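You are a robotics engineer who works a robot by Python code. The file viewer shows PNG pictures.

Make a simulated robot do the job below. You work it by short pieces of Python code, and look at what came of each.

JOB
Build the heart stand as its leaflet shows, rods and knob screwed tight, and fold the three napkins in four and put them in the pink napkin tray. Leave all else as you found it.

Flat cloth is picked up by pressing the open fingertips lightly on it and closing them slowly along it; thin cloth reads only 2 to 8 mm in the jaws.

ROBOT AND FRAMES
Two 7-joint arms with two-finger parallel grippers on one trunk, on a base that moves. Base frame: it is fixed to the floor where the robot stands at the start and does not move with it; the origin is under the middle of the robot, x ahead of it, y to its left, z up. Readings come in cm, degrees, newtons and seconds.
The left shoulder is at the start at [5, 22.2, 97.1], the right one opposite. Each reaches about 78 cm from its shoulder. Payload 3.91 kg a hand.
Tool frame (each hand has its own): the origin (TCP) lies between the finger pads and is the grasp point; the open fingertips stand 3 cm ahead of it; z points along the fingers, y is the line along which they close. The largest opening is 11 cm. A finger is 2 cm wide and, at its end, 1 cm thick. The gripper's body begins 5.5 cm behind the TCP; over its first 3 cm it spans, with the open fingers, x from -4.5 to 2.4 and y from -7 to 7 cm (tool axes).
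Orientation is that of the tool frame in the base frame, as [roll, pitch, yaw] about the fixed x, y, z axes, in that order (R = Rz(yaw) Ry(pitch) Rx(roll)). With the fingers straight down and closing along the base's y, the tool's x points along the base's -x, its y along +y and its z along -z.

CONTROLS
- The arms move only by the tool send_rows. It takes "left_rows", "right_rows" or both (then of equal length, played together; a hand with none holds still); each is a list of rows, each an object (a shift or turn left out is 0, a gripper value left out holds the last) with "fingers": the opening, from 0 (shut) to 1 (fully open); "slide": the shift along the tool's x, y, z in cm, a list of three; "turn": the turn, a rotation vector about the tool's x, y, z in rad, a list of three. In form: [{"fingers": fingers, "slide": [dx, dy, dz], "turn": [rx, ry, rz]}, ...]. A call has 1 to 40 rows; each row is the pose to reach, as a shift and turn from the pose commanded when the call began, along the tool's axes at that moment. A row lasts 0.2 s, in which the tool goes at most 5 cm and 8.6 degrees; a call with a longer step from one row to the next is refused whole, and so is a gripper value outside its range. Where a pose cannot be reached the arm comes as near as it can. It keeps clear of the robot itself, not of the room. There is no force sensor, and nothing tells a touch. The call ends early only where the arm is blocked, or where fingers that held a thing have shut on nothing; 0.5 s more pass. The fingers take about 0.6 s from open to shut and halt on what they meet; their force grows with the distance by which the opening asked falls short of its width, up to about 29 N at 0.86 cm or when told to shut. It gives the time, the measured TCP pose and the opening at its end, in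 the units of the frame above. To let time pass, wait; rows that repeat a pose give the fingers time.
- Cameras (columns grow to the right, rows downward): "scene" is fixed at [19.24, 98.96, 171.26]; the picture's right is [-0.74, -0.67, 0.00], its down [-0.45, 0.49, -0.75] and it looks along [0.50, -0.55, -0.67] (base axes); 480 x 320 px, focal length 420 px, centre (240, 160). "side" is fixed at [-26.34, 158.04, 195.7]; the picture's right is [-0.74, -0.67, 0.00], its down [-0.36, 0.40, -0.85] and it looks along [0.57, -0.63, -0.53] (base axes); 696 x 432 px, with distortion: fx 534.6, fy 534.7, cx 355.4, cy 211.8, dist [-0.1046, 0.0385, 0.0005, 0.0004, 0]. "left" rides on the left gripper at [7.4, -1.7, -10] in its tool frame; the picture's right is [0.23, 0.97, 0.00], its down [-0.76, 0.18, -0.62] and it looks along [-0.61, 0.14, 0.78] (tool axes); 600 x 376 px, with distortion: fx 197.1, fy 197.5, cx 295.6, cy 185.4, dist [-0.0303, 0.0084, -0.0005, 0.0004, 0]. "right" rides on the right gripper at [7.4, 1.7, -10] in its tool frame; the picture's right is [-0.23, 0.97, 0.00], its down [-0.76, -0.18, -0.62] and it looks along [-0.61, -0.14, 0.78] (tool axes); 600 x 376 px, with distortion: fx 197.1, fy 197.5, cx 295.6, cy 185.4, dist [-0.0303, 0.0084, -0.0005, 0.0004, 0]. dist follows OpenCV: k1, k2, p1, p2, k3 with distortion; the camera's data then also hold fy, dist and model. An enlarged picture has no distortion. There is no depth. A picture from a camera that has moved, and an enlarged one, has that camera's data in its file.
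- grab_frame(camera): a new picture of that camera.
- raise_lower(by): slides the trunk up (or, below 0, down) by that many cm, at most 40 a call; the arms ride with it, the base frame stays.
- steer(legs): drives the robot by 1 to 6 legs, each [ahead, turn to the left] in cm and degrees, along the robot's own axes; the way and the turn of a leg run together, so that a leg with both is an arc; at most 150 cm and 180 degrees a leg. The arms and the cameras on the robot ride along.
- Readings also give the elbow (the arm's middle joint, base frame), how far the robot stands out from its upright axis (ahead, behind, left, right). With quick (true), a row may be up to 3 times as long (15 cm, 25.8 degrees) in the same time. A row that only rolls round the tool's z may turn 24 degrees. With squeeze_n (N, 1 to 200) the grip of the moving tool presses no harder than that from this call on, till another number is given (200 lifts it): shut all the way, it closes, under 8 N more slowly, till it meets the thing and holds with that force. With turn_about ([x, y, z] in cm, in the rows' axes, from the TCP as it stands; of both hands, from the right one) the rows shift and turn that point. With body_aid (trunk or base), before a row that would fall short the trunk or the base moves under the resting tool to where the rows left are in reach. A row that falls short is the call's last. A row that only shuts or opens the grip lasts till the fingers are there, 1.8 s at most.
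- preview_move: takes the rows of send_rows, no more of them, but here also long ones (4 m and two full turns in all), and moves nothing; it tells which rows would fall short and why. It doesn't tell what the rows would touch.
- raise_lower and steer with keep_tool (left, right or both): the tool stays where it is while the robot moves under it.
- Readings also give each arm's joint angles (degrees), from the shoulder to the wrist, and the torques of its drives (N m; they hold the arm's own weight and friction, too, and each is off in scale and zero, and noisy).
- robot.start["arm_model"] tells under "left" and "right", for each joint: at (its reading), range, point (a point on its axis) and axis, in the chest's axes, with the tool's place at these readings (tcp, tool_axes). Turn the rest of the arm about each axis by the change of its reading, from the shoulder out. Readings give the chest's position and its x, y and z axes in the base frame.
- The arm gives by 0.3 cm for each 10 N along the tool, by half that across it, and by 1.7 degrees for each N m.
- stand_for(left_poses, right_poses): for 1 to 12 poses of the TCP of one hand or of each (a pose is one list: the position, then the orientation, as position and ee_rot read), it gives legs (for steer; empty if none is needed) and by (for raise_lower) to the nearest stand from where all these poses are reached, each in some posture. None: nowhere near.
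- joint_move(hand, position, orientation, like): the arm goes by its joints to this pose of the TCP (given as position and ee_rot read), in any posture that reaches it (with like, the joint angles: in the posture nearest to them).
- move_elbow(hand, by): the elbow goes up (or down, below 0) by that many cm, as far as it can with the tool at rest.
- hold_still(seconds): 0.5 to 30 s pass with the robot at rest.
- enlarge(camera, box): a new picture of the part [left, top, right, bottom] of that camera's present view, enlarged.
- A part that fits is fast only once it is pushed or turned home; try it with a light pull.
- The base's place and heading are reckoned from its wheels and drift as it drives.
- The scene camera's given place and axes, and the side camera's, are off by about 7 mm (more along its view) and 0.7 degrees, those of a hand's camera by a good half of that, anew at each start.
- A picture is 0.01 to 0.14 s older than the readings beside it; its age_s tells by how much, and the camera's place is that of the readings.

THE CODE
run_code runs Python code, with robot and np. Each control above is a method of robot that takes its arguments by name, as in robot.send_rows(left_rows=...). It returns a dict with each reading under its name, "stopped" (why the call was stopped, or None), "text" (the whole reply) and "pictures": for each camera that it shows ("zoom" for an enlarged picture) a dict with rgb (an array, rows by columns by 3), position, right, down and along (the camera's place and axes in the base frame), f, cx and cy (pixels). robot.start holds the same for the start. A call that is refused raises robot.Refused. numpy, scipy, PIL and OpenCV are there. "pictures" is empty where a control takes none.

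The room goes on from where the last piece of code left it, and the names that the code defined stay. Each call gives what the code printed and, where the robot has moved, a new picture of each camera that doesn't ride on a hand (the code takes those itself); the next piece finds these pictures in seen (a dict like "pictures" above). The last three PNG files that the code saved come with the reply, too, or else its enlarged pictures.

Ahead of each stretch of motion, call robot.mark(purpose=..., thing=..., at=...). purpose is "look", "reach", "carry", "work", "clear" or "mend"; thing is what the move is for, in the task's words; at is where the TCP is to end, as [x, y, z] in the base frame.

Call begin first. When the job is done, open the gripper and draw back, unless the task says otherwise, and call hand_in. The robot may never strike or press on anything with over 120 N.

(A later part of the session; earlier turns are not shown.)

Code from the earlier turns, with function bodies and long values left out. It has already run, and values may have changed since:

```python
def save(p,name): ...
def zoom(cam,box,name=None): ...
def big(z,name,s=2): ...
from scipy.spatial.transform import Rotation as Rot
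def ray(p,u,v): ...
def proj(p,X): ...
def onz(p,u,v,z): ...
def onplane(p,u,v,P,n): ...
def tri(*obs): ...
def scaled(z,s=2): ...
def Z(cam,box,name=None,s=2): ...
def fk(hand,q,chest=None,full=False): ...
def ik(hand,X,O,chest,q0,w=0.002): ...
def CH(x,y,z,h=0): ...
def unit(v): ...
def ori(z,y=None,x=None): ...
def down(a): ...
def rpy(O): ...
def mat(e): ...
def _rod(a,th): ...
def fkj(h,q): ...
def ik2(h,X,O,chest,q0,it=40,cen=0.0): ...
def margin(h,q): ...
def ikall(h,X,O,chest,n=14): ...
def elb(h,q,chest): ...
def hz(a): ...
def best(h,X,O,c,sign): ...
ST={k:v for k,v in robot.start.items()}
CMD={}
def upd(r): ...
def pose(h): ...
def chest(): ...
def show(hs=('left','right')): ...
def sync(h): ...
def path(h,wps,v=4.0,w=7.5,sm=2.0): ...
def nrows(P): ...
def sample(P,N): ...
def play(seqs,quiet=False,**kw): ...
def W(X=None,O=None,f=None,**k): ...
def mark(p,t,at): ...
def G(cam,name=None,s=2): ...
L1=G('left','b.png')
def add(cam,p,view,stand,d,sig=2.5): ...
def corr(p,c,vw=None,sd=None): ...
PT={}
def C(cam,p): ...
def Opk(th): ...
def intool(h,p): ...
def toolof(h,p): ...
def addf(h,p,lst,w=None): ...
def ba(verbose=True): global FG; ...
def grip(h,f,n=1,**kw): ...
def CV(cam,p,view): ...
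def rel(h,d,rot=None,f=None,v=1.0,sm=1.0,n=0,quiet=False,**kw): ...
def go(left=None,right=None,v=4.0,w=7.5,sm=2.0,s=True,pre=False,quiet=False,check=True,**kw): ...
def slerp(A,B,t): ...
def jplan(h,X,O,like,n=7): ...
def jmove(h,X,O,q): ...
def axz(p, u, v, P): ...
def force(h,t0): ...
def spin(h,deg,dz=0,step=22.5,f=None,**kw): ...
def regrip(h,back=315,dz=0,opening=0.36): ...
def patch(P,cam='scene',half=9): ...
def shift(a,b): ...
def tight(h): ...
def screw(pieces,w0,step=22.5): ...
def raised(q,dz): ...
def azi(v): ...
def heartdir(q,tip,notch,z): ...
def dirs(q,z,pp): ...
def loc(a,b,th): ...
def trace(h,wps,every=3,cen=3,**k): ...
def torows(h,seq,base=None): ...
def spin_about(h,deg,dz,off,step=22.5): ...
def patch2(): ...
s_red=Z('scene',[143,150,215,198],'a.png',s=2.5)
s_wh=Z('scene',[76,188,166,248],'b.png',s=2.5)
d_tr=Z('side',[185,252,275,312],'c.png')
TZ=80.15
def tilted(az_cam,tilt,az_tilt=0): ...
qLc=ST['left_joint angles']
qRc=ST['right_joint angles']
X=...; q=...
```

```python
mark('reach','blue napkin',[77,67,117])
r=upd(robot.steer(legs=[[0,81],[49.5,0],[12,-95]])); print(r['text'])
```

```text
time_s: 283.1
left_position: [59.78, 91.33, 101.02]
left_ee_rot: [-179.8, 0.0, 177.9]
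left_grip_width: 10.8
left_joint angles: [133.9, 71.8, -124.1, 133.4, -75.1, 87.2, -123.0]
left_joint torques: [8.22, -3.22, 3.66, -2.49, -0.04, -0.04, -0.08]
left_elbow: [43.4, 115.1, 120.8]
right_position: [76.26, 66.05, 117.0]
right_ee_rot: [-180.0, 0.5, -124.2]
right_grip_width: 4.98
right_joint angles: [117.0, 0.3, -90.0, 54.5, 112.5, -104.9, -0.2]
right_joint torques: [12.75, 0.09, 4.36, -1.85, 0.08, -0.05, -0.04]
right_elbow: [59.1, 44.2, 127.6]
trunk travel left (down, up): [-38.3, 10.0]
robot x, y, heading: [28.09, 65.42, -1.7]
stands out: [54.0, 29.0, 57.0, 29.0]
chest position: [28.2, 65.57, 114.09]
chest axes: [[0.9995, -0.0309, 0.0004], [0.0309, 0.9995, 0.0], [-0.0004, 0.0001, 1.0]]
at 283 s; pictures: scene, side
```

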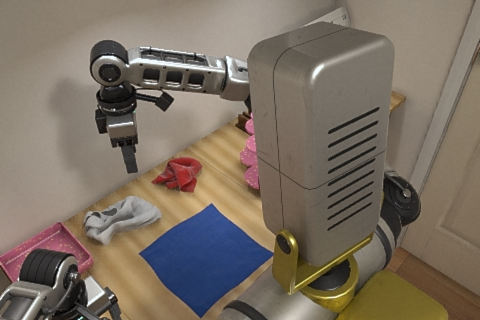

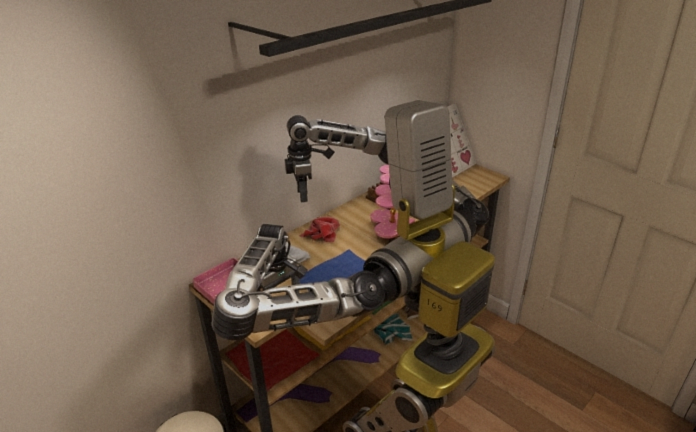

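```python
show()
pS=G('scene','g_scene.png')
pL=G('left','g_left.png')
pR=G('right','g_right.png')
```

```text
left [59.78, 91.33, 101.02] [-179.8, 0.0, 177.9] w 10.8 q [133.9, 71.8, -124.1, 133.4, -75.1, 87.2, -123.0] tq [8.22, -3.22, 3.66, -2.49, -0.04, -0.04, -0.08] elb [43.4, 115.1, 120.8]
right [76.26, 66.05, 117.0] [-180.0, 0.5, -124.2] w 4.98 q [117.0, 0.3, -90.0, 54.5, 112.5, -104.9, -0.2] tq [12.75, 0.09, 4.36, -1.85, 0.08, -0.05, -0.04] elb [59.1, 44.2, 127.6]
t 283.1 stopped None base [28.09, 65.42, -1.7] chest [28.2, 65.57, 114.09]
at 283 s; pictures: g_scene.png, g_left.png, g_right.png
```

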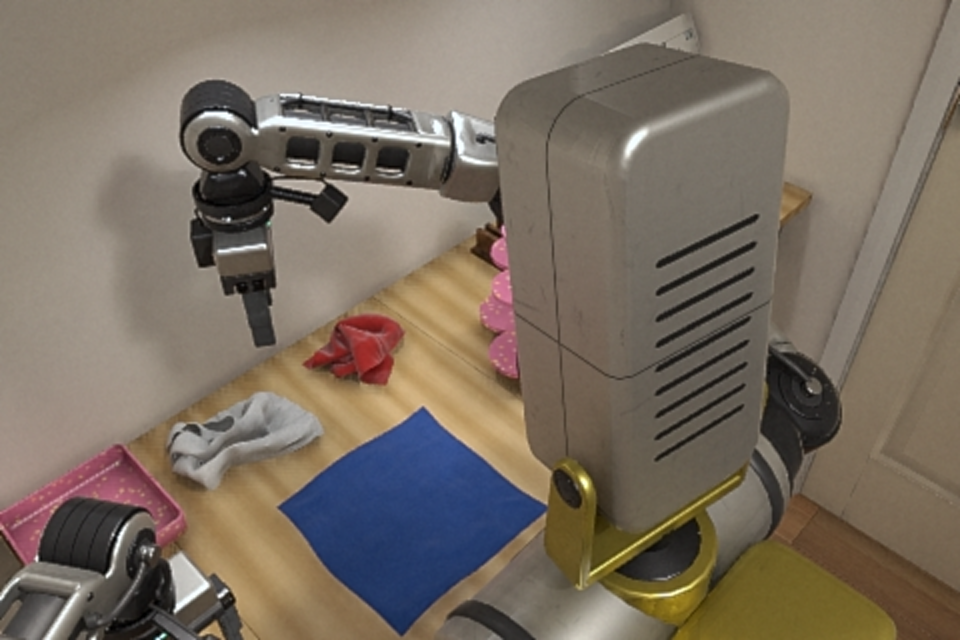

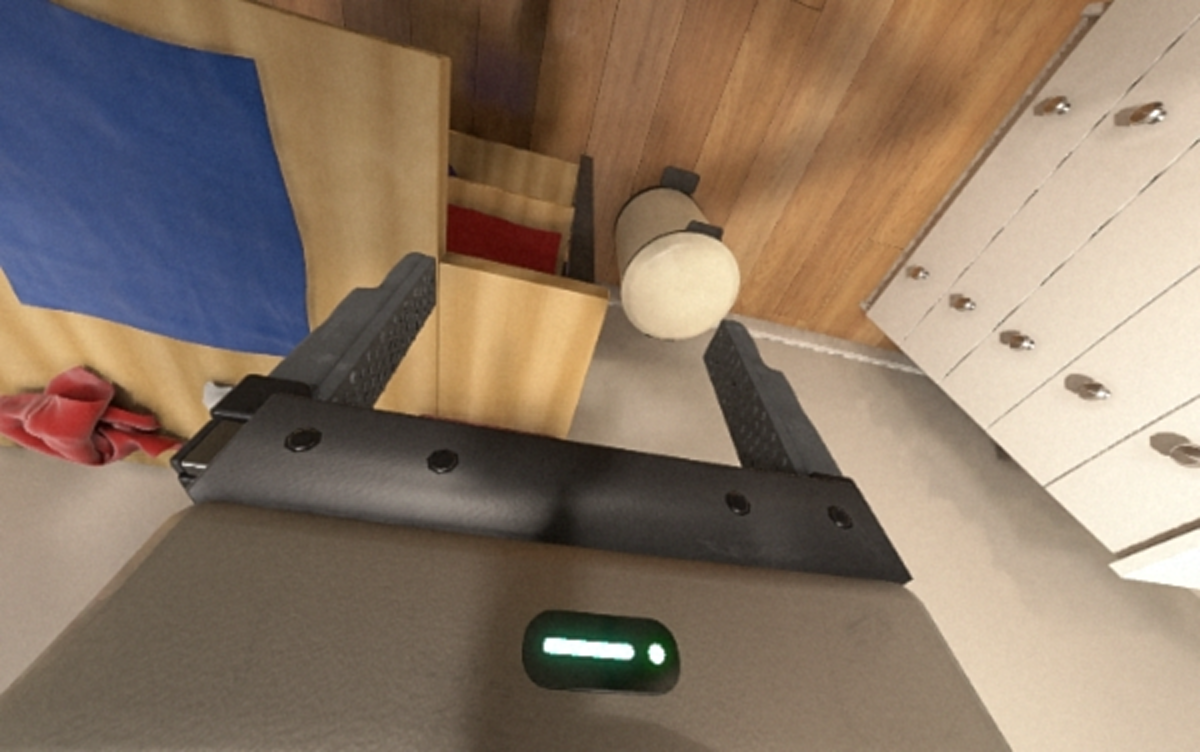

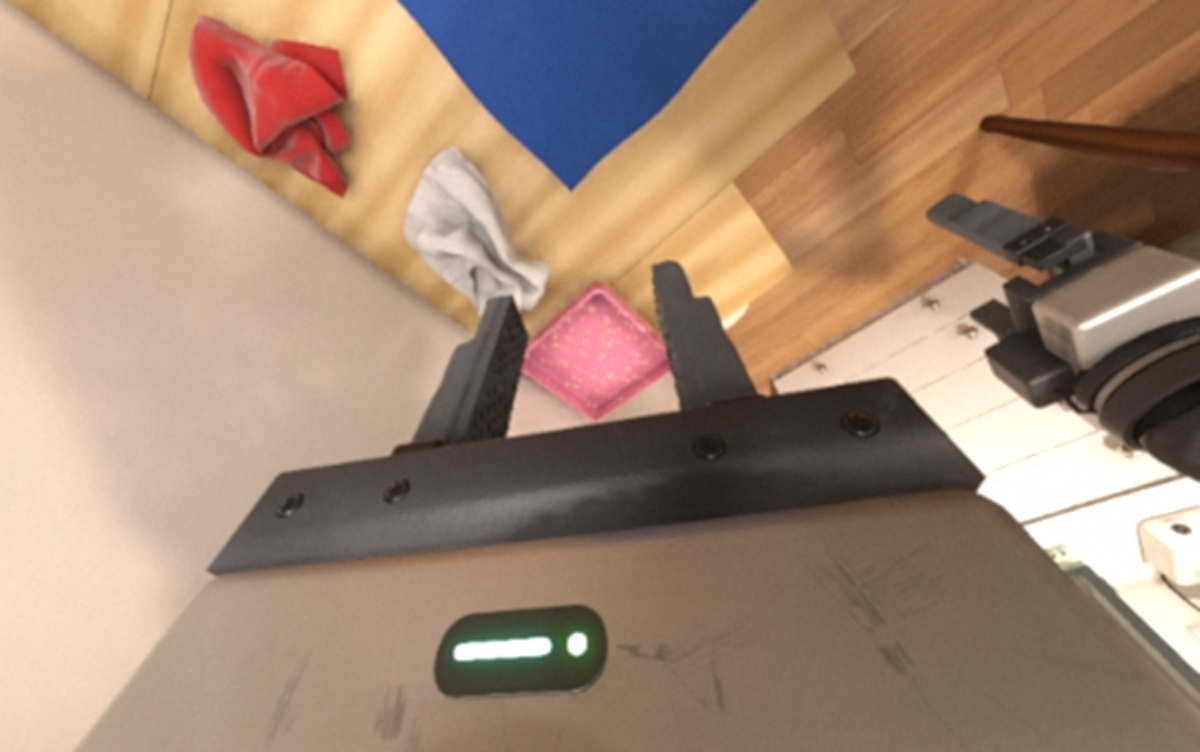

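```python
cL=C('left',pL); cR=C('right',pR); cS=C('scene',pS)
print('TZ',TZ)
for n,(u,v) in {'nl':(254,59),'fl':(310,355),'fr':(21,302),'tabcorner':(447,56),'tab_in':(442,258),'tab2':(610,291)}.items(): print('L',n,onz(cL,u,v,80.25).round(2))
for n,(u,v) in {'fl':(571,190),'tabcorner':(854,69),'tab_in':(735,184),'tab2':(792,268)}.items(): print('R',n,onz(cR,u,v,80.25).round(2))
for n,(u,v) in {'fl':(278,507),'fr':(423,406),'nr':(547,510),'nl':(402,635)}.items(): print('S',n,onz(cS,u,v,80.25).round(2))
for n,(u,v) in {'t0':(596,282),'t1':(523,368),'t2':(595,422),'t3':(672,368)}.items(): print('R',n,onz(cR,u,v,83.4).round(2))
r_red=Z('right',[80,0,200,110],'r_red.png'); r_wh=Z('right',[190,60,350,220],'r_wh.png'); l_bl=Z('left',[0,0,240,200],'l_bl.png')
print({k:np.round(v,2) for k,v in PT.items()})
```

```text
TZ 80.15
L nl [56.32 69.35 80.25]
L fl [80.41 67.28 80.25]
L fr [79.28 42.63 80.25]
L tabcorner [53.85 81.33 80.25]
L tab_in [67.48 80.66 80.25]
L tab2 [67.69 95.02 80.25]
R fl [81.08 67.69 80.25]
R tabcorner [54.2  80.21 80.25]
R tab_in [68.08 80.62 80.25]
R tab2 [68.83 94.4  80.25]
S fl [82.52 68.79 80.25]
S fr [81.07 43.76 80.25]
S nr [56.34 45.73 80.25]
S nl [57.86 70.1  80.25]
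R t0 [86.24 76.4  83.4 ]
R t1 [103.03  77.96  83.4 ]
R t2 [104.07  93.06  83.4 ]
R t3 [88.53 93.49 83.4 ]
{'blue_fl': array([82.55, 68.91, 80.26]), 'blue_fr': array([80.93, 43.71, 80.26]), 'blue_nl': array([57.71, 70.25, 80.26]), 'blue_nr': array([56.06, 45.19, 80.27]), 'board_fl_top': array([75.95,  6.88, 80.94]), 'board_fr_top': array([ 75.39, -18.56,  80.94]), 'board_nl_top': array([69.07,  7.01, 80.94]), 'board_nr_top': array([ 68.48, -18.42,  80.94]), 'ext_r': array([53.59, 33.88, 79.98]), 'hL': array([93.17,  0.39, 88.83]), 'hM': array([93.36,  5.51, 87.64]), 'hS': array([93.59, 10.55, 86.45]), 'inner': array([67.49, 33.16, 79.98]), 'knob': array([ 71.99, -16.02,  85.24]), 'lr_col': array([72.13, -8.01, 91.06]), 'lr_tip': array([72.14, -8.01, 93.18]), 'p1': array([72.43,  4.49, 81.53]), 'p2': array([72.34,  0.48, 81.52]), 'p3': array([72.26, -3.53, 81.54]), 'pin_foot': array([76.9 , 23.14, 83.41]), 'pin_tip': array([76.9 , 23.14, 85.55]), 'rack_fl': array([100.95,  12.37,  81.12]), 'rack_nl': array([86.16, 13.08, 81.12]), 'rack_nr': array([85.4 , -1.85, 81.13]), 'sr_col': array([ 72.06, -12.04,  88.5 ]), 'sr_tip': array([ 72.06, -12.03,  90.64]), 'tL': array([92.99,  0.63, 97.86]), 'tL2': array([92.95, -0.2 , 97.83]), 'tM': array([93.26,  5.61, 95.21]), 'tM2': array([93.21,  4.81, 95.19]), 'tS': array([93.46, 10.62, 92.6 ]), 'tS2': array([93.45,  9.81, 92.57]), 'w1': array([74.04,  4.63, 81.82]), 'w2': array([74.12,  0.23, 81.83]), 'w3': array([73.16, -4.65, 81.82]), 'A_hole': array([76.46, 22.86, 87.08]), 'A_s1': array([75.83, 18.88, 87.06]), 'A_s2': array([73.68, 30.61, 87.01]), 'A_s3': array([78.04, 21.65, 87.08]), 'A_s4': array([71.14, 25.61, 87.03]), 'A_tip': array([72.35, 15.05, 87.13])}
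at 283 s; pictures: r_red.png, r_wh.png, l_bl.png
```

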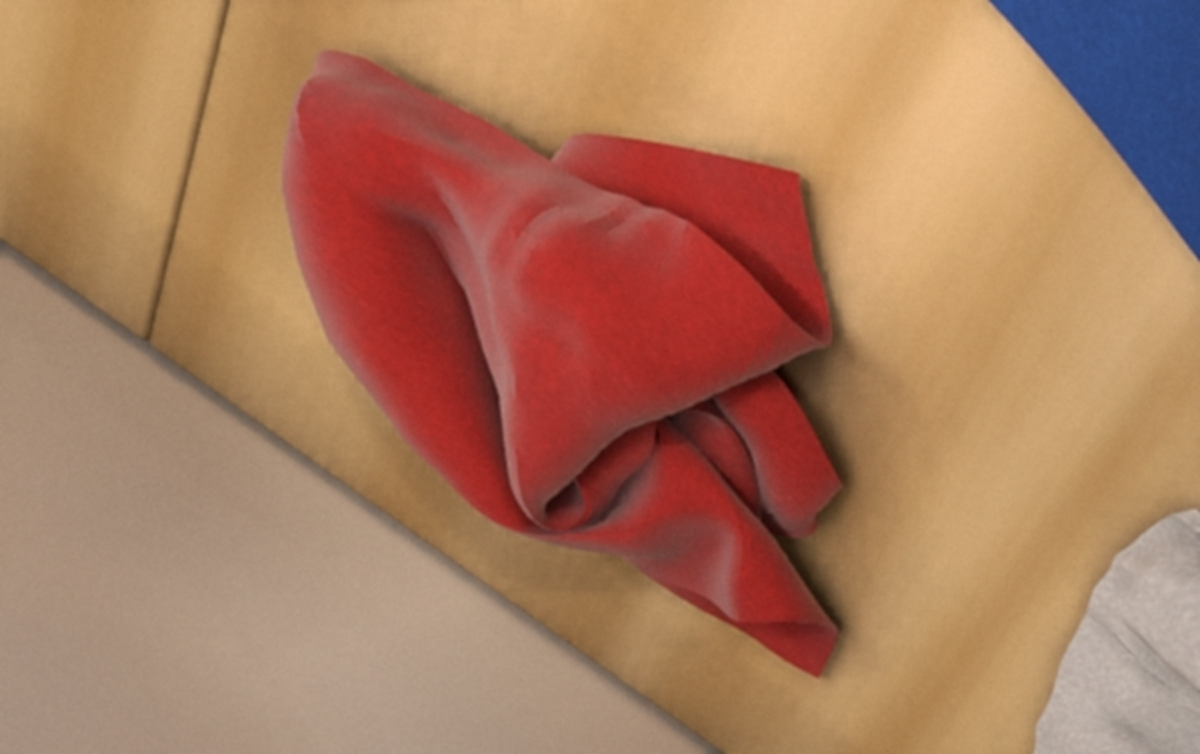

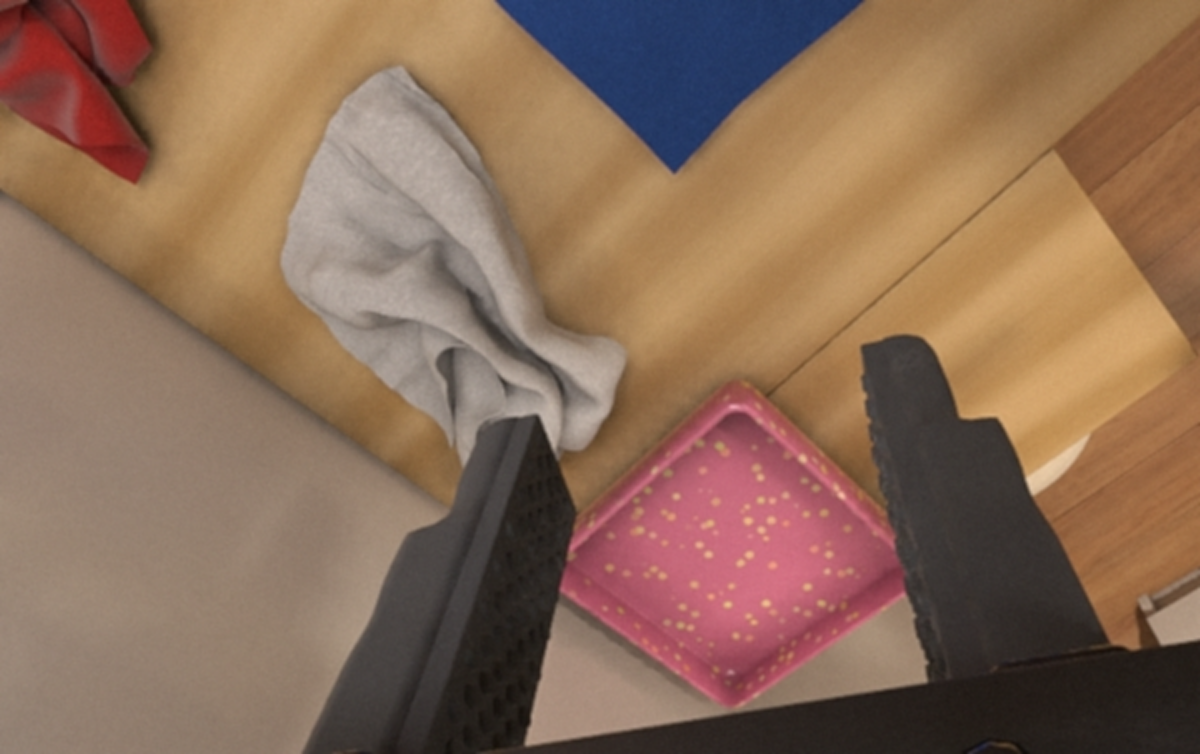

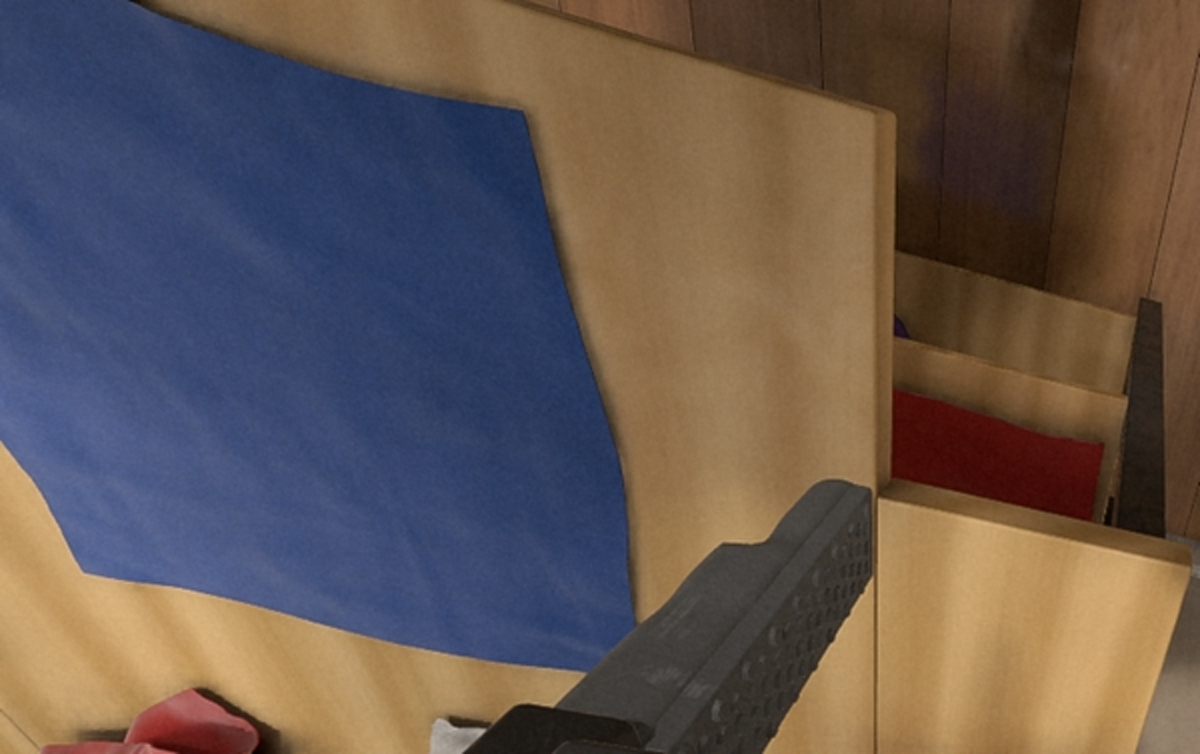

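```python
pD=G('side','g_side.png'); s_bl=Z('scene',[120,180,300,320],'s_bl.png')
```

```text
at 283 s; pictures: g_side.png, s_bl.png
```

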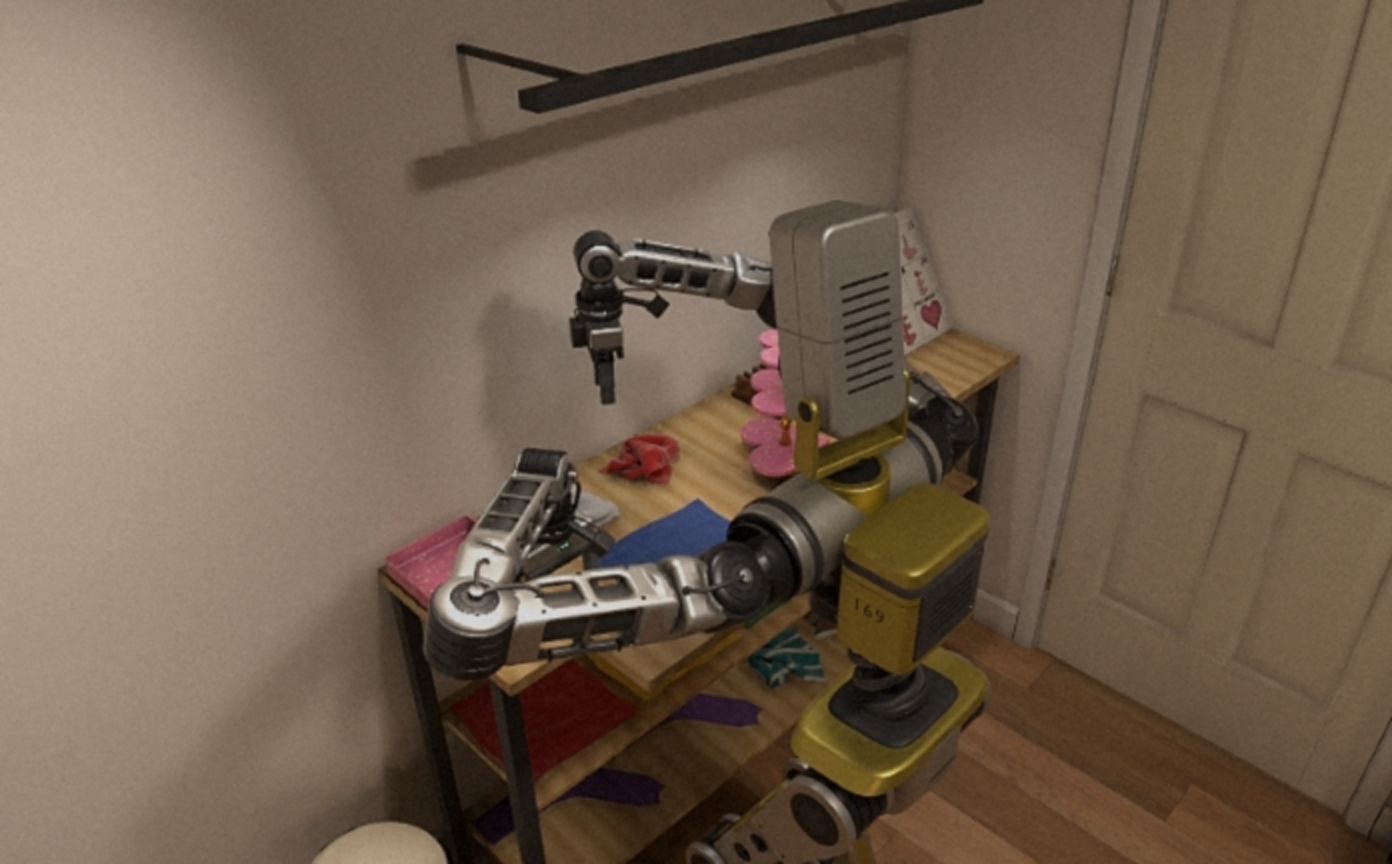

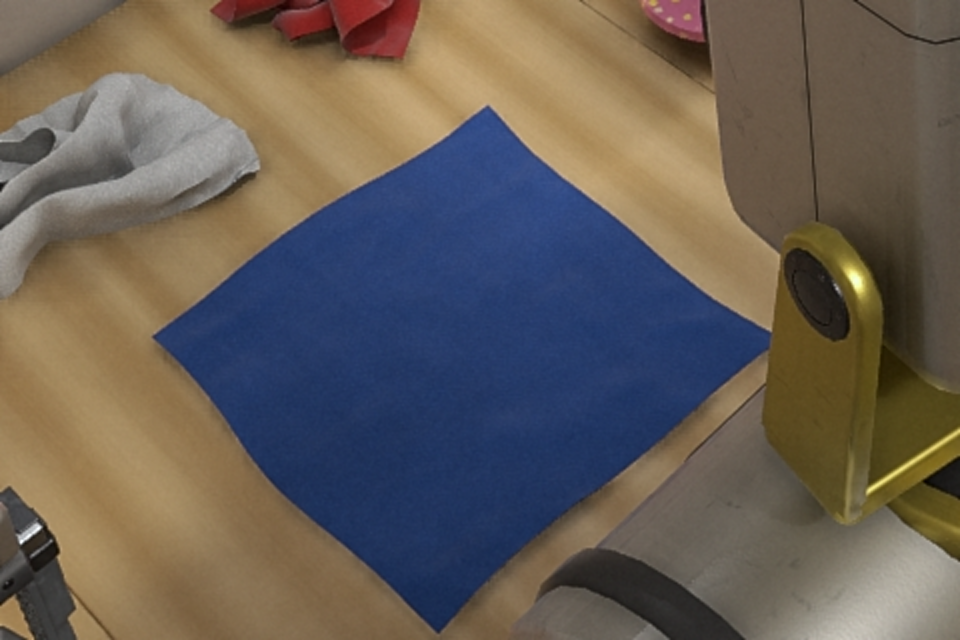

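```python
DR=np.array([-1.5,-1.07,0])
def CF(cam,p):
    q=C(cam,p)
    if cam in('scene','side'): q['position']=q['position']+DR
    return q
SA=np.array([77.1,23.3,0])+DR
def Rx_(a): return Rot.from_euler('x',a,degrees=True).as_matrix()
def Ry_(a): return Rot.from_euler('y',a,degrees=True).as_matrix()
def Rz_(a): return Rot.from_euler('z',a,degrees=True).as_matrix()
def tipW(P,O,f=None,**k): return W(np.array(P,float)-3*O[:,2],O,f,**k)
OL=down(267); 
def ORt(t,lean=10): return Rz_(-3)@Ry_(-t)@Rx_(-lean)@down(270)
def OLt(t,lean=0): return Rz_(-3)@Ry_(-t)@Rx_(-lean)@down(270)
print(ORt(20)[:,2])
wl=[tipW([79,66.5,88],OLt(0)),tipW([79,66.5,80.2],OLt(0)),tipW([70,67,90],OLt(15)),tipW([58,68,82],OLt(30))]
wr=[tipW([77.5,44,88],ORt(0)),tipW([77.5,44,80.2],ORt(0)),tipW([69,44.5,90],ORt(15)),tipW([57,45,82],ORt(30))]
trace('left',wl,every=2); trace('right',wr,every=2)
go(left=wl,right=wr,pre=True)
```

```text
[ 0.33 -0.19 -0.93]
1 [ 60.2   90.78 100.8 ] [ 131.   70. -122.  133.  -75.   87. -120.] 0.0 [ 44. 115. 121.]
3 [62.83 87.39 99.43] [ 124.   60. -120.  128.  -76.   81. -104.] 0.0 [ 49. 112. 122.]
5 [65.94 83.37 97.81] [ 118.   50. -117.  121.  -77.   76.  -86.] 0.0 [ 53. 109. 123.]
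7 [69.05 79.35 96.19] [ 113.   40. -116.  112.  -77.   74.  -71.] 0.0 [ 57. 104. 123.]
9 [72.17 75.33 94.56] [ 108.   30. -114.  101.  -77.   73.  -57.] 0.0 [ 60. 100. 122.]
11 [75.28 71.31 92.94] [ 104.   21. -113.   89.  -76.   72.  -45.] 0.0 [ 62.  96. 120.]
13 [78.19 67.55 90.93] [  99.   12. -112.   75.  -76.   73.  -35.] 0.0 [ 63.  91. 118.]
15 [78.67 66.52 85.6 ] [  92.    8. -114.   70.  -80.   69.  -32.] 0.0 [ 64.  89. 115.]
17 [74.69 66.74 87.48] [  98.   14. -115.   89.  -88.   65.  -16.] 0.0 [ 63.  92. 117.]
19 [69.09 67.07 91.51] [ 106.   17. -115.  110.  -98.   67.    3.] 0.0 [ 62.  94. 121.]
21 [62.8  67.56 88.71] [ 104.   14. -119.  126. -117.   71.   27.] 0.0 [ 63.  92. 120.]
23 [57.37 68.01 85.17] [  96.    6. -124.  133. -133.   82.   46.] 0.0 [ 64.  88. 116.]
24 [56.5  68.08 84.6 ] [  94.    5. -125.  134. -135.   85.   49.] 0.0 [ 64.  88. 115.]
1 [ 76.3   65.37 116.17] [ 117.    2.  -92.   57.  113. -104.   -1.] 0.0 [ 59.  43. 128.]
3 [ 76.55  61.13 111.04] [114.  11. -96.  69. 112. -99.  -6.] 0.0 [ 60.  39. 126.]
5 [ 76.84  56.15 105.02] [ 110.   19. -101.   79.  107.  -94.  -14.] 0.0 [ 60.  35. 123.]
7 [77.14 51.16 98.99] [ 105.   25. -106.   84.  102.  -89.  -23.] 0.0 [ 59.  31. 121.]
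9 [77.42 46.31 92.92] [ 100.   31. -110.   86.   95.  -84.  -33.] 0.0 [ 58.  29. 118.]
11 [77.39 44.53 86.09] [  93.   31. -113.   84.   89.  -77.  -35.] 0.0 [ 58.  29. 115.]
13 [73.92 44.73 86.93] [  95.   37. -113.  100.   81.  -76.  -24.] 0.0 [ 57.  26. 116.]
15 [68.38 45.04 91.39] [ 102.   45. -113.  121.   73.  -80.   -9.] 0.0 [ 54.  23. 118.]
17 [62.03 45.32 88.78] [  97.   47. -118.  138.   54.  -84.   10.] 0.0 [ 53.  22. 116.]
19 [56.45 45.56 85.14] [  85.   44. -126.  144.   32.  -93.   26.] 1.96 [ 54.  23. 111.]
20 [55.55 45.6  84.56] [  82.   44. -127.  144.   28.  -96.   27.] 2.46 [ 54.  23. 110.]
24 rows: right hand would fall short: row 22, 23, 24 (row 22: joint 4 at its end (1 is at the shoulder); short by 1.1 cm and 1.0 degrees; the last pose is in reach with the trunk moved by 5.0 cm; with body_aid the robot looks for a place from which the rows are in reac
at 283 s; pictures: scene, side
```

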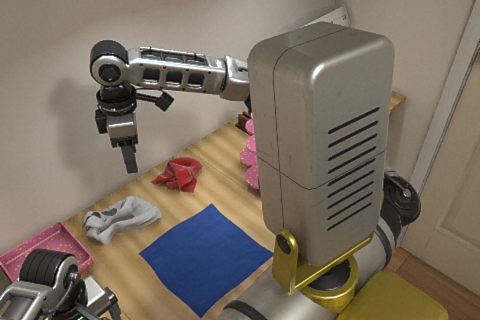

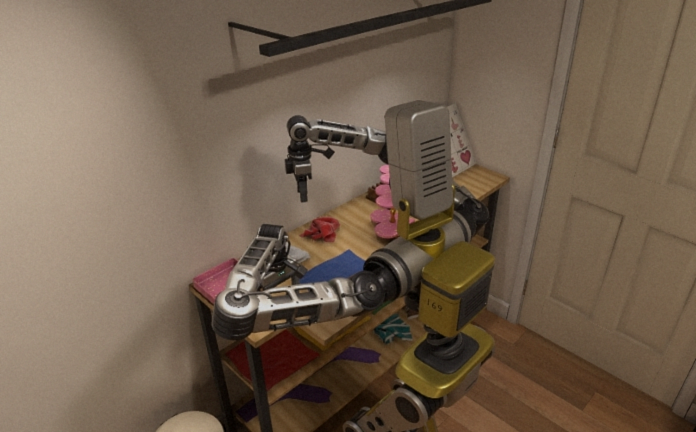

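```python
pl=np.array([78.8,66.7,80.15]); pr=np.array([77.2,43.95,80.15]); U=np.array([0,0,1.])
mark('reach','blue napkin, far corners',pl+3*U)
go(left=[tipW(pl+[-1,1,7],OLt(0),0.29),tipW(pl+3*U,OLt(0))],right=[tipW(pr+[0,2,8],ORt(0),0.29),tipW(pr+3*U,ORt(0))])
hL=G('left','h_l.png'); hR=G('right','h_r.png')
```

```text
left [78.8, 66.74, 86.12] [-180.0, -0.3, -93.1] w 3.09 q [98.5, 5.7, -123.6, 69.9, -68.7, 62.9, -34.8] tq [15.4, 1.44, 3.66, -3.04, -0.04, -0.01, -0.06] elb [63.6, 88.0, 117.5]
right [77.21, 44.47, 86.1] [-179.9, -9.8, -93.1] w 3.09 q [89.7, 32.7, -107.4, 84.6, 85.4, -80.4, -35.5] tq [12.11, -1.0, 6.32, 0.39, -0.13, -0.07, 0.01] elb [58.2, 27.9, 113.4]
t 286.8 stopped None base [28.1, 65.42, -1.7] chest [28.24, 65.56, 114.19]
left err [ 0.    0.04 -0.03] [-0.3   0.02 -0.1 ]
right err [-0.02 -0.   -0.  ] [ 0.19 -0.11 -0.08]
at 287 s; pictures: scene, side, h_l.png, h_r.png
```

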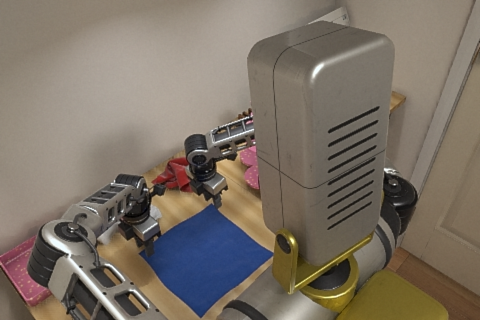

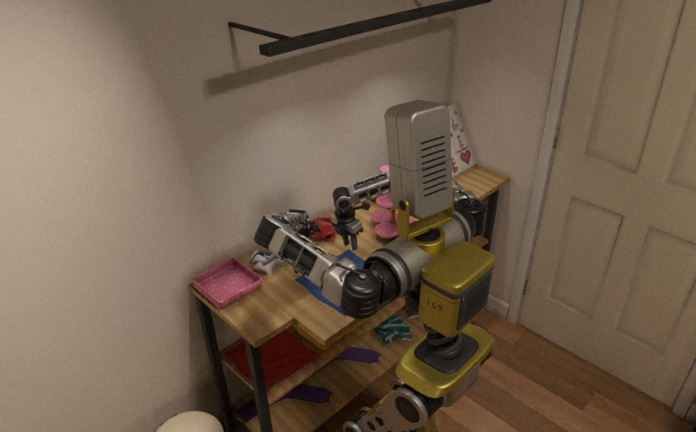

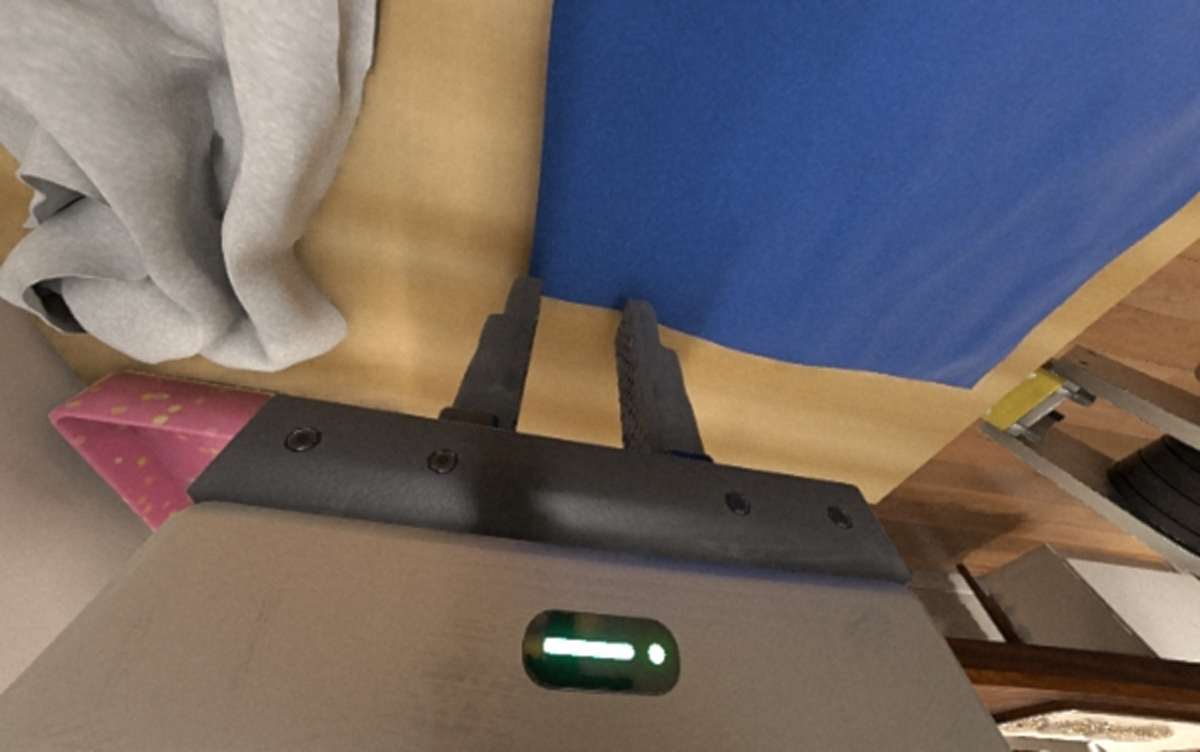

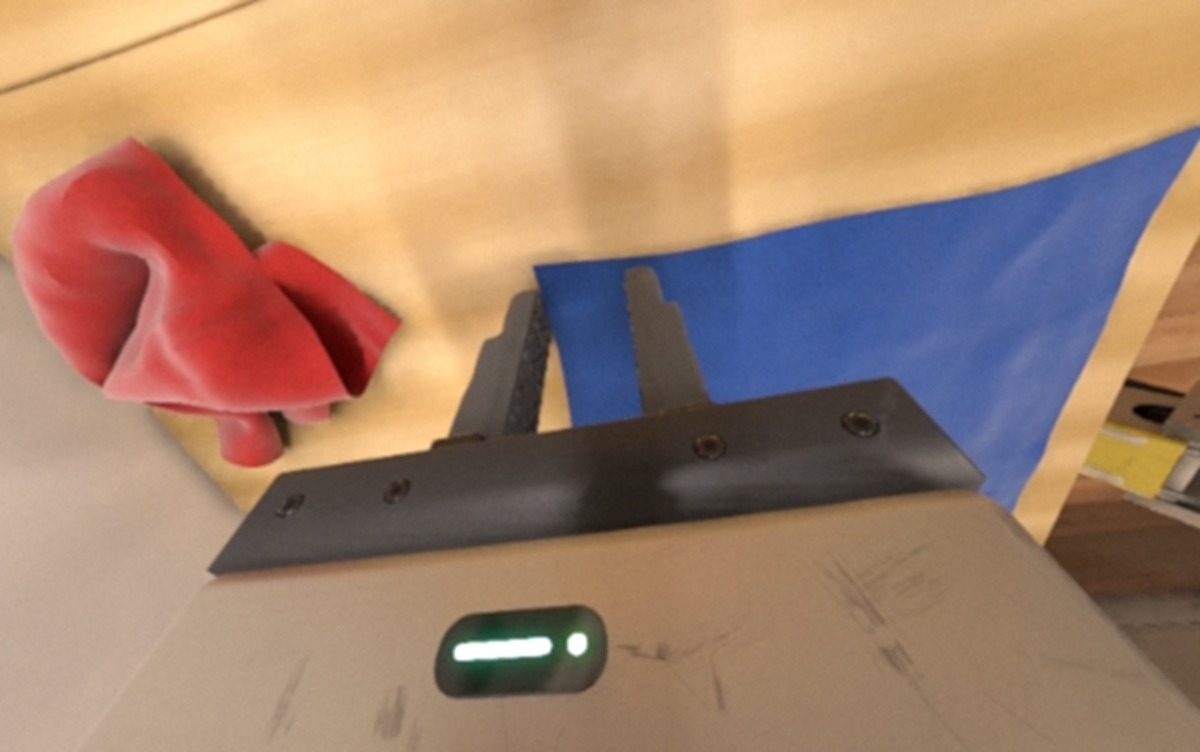

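```python
cl=CF('left',hL); cr=CF('right',hR)
for n,(u,v) in {'e1':(541,296),'e2':(620,309),'f1':(531,270),'f2':(553,0),'nl':(972,388)}.items(): print('L',n,onz(cl,u,v,80.3).round(2))
for n,(u,v) in {'fr':(535,267),'f':(571,426),'e':(700,249),'nr':(1198,126)}.items(): print('R',n,onz(cr,u,v,80.3).round(2))
l_wh2=Z('left',[0,0,240,200],'l_wh2.png'); r_red2=Z('right',[0,60,220,240],'r_red2.png'); s_w=Z('scene',[70,150,220,250],'s_w.png')
```

```text
L e1 [80.5 67.8 80.3]
L e2 [76.79 67.82 80.3 ]
L f1 [81.07 66.62 80.3 ]
L f2 [81.22 57.72 80.3 ]
L nl [56.16 69.11 80.3 ]
R fr [79.31 42.68 80.3 ]
R f [80.3  51.31 80.3 ]
R e [72.28 43.77 80.3 ]
R nr [54.74 44.08 80.3 ]
at 287 s; pictures: l_wh2.png, r_red2.png, s_w.png
```

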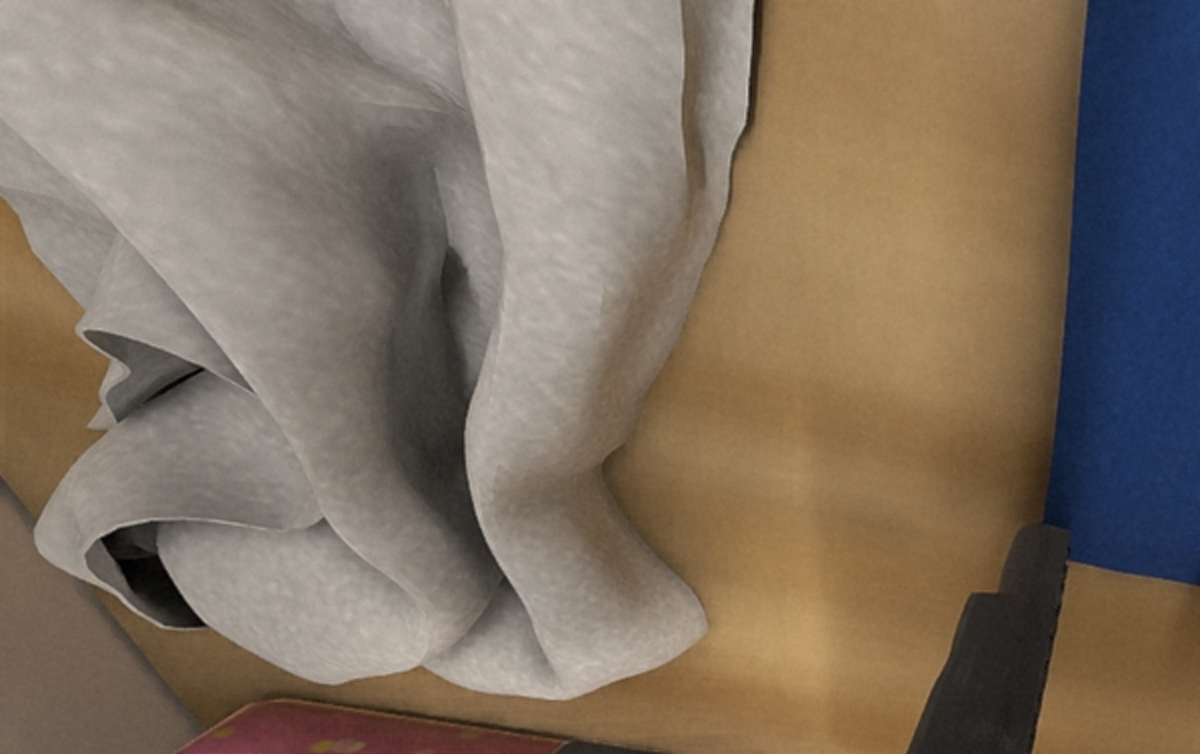

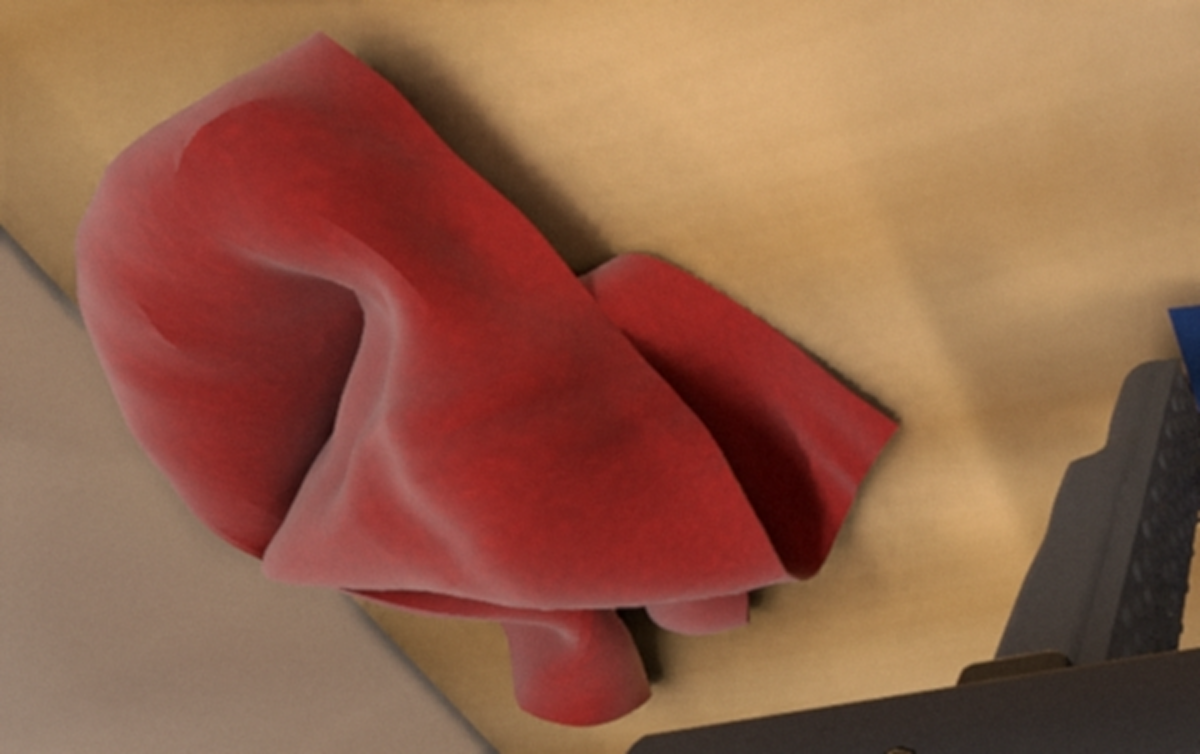

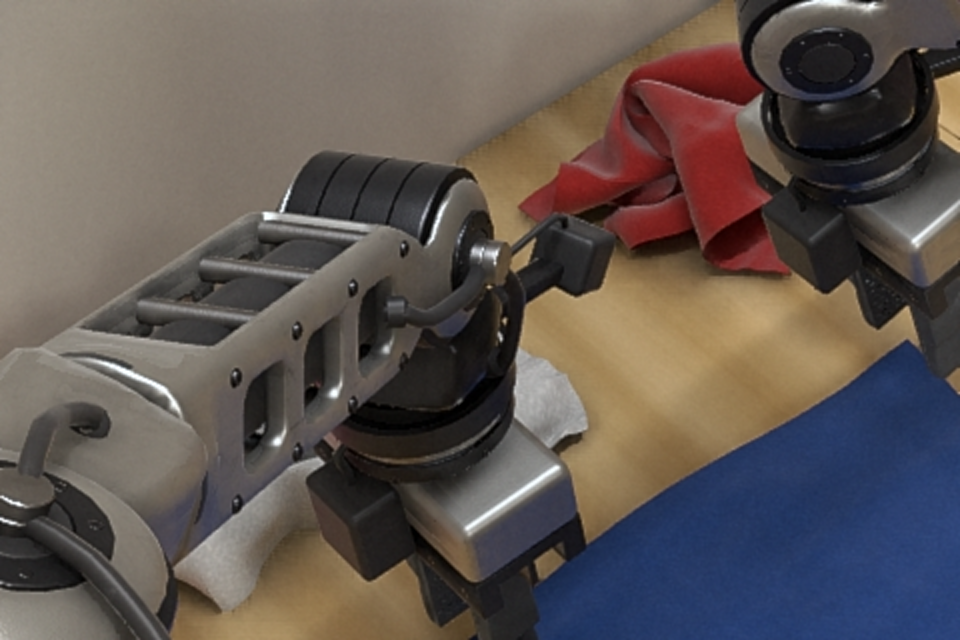

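```python
pr=np.array([77.25,44.25,80.15])
mark('reach','blue napkin, far corners',pl+3*U)
go(left=[tipW(pl+0.6*U,OLt(0),v=2),tipW(pl-0.05*U,OLt(0),v=0.4)],right=[tipW(pr+0.7*U,ORt(0),v=2),tipW(pr+0.05*U,ORt(0),v=0.4)],sm=1,s=False)
def FT(h,name=None): return Z(h,[220,95,380,225],name)
a=FT('left','f_l.png'); b=FT('right','f_r.png')
```

```text
left [78.85, 66.75, 83.2] [-180.0, -0.3, -93.1] w 3.09 q [94.6, 4.5, -124.8, 67.1, -70.2, 60.6, -35.3] tq [13.72, 0.74, 2.79, -3.12, -0.05, -0.11, -0.1] elb [63.7, 87.4, 115.7]
right [77.29, 44.77, 83.22] [-179.9, -9.8, -93.1] w 3.09 q [86.9, 30.8, -109.4, 81.9, 84.1, -76.7, -35.3] tq [12.05, -0.65, 5.73, 0.41, 0.05, -0.15, -0.03] elb [58.6, 28.8, 112.3]
t 288.0 stopped None base [28.1, 65.42, -1.7] chest [28.2, 65.56, 114.38]
left err [0.05 0.05 0.1 ] [-0.3   0.02 -0.1 ]
right err [ 0.01 -0.    0.07] [ 0.19 -0.11 -0.08]
at 288 s; pictures: scene, side, f_l.png, f_r.png
```

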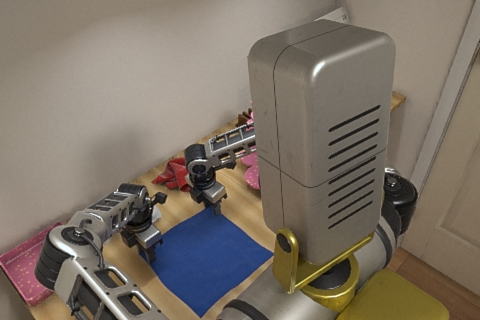

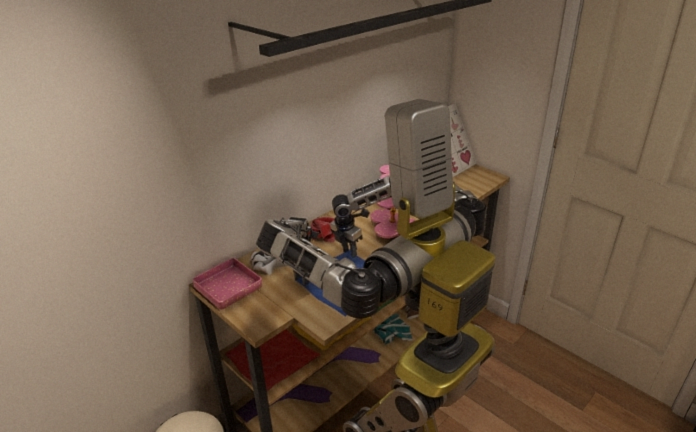

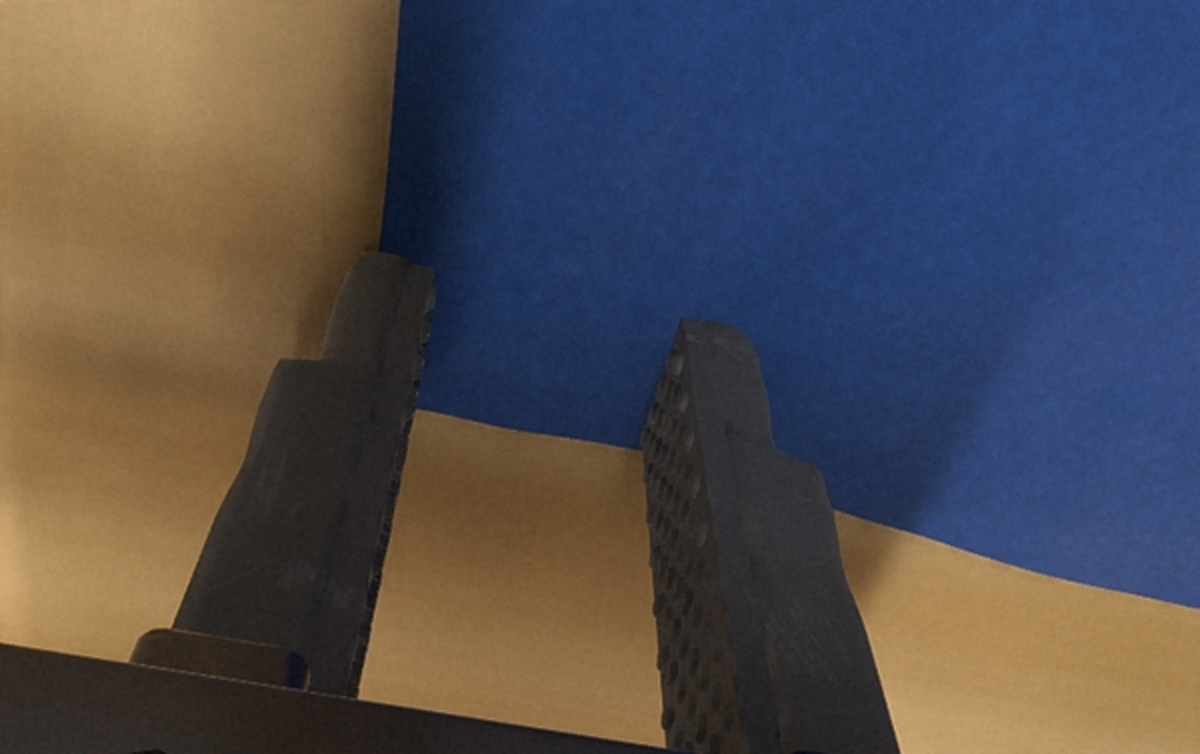

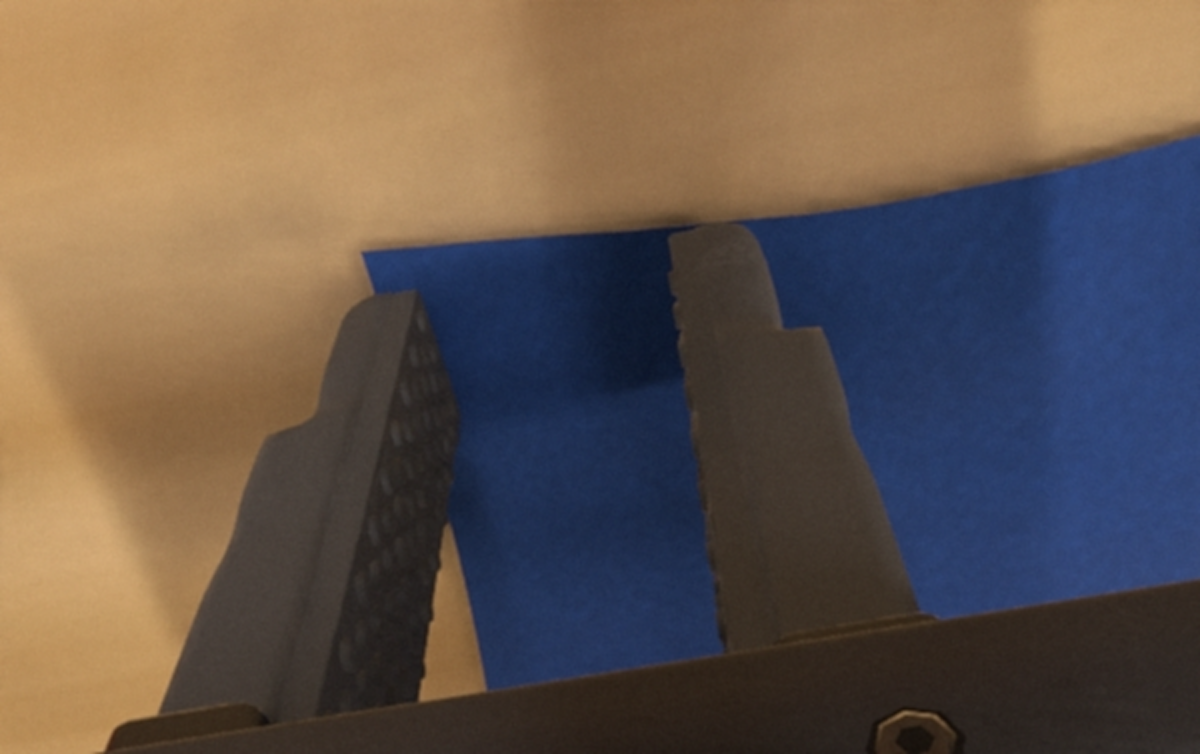

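```python
def pinch(hs,dz=-0.06,n=6,**kw):
    wp={h:[W(CMD[h][0]+dz*U,CMD[h][1],n=1),W(f=0.0,n=n),W(n=1)] for h in hs}
    return go(**wp,s=False,sm=0.5,**kw)
mark('work','blue napkin, pinch far corners',pl+3*U)
pinch(['left','right'])
a=FT('left','f_l.png'); b=FT('right','f_r.png')
```

```text
left [78.89, 66.7, 83.2] [-180.0, 0.0, -92.9] w 0.18 q [94.6, 4.2, -124.8, 66.7, -70.1, 60.9, -35.2] tq [13.53, 0.51, 2.54, -3.06, -0.08, -0.14, -0.05] elb [63.7, 87.2, 115.6]
right [77.22, 44.77, 83.22] [-179.9, -10.2, -93.1] w 0.18 q [86.9, 30.7, -109.4, 82.0, 84.0, -77.0, -35.1] tq [11.92, -1.11, 4.76, 0.5, 0.09, -0.15, -0.03] elb [58.6, 28.8, 112.3]
t 296.0 stopped None base [28.1, 65.42, -1.7] chest [28.19, 65.57, 114.37]
left err [0.09 0.   0.16] [-0.  -0.   0.1]
right err [-0.06 -0.    0.13] [-0.2  -0.09 -0.08]
at 296 s; pictures: scene, side, f_l.png, f_r.png
```

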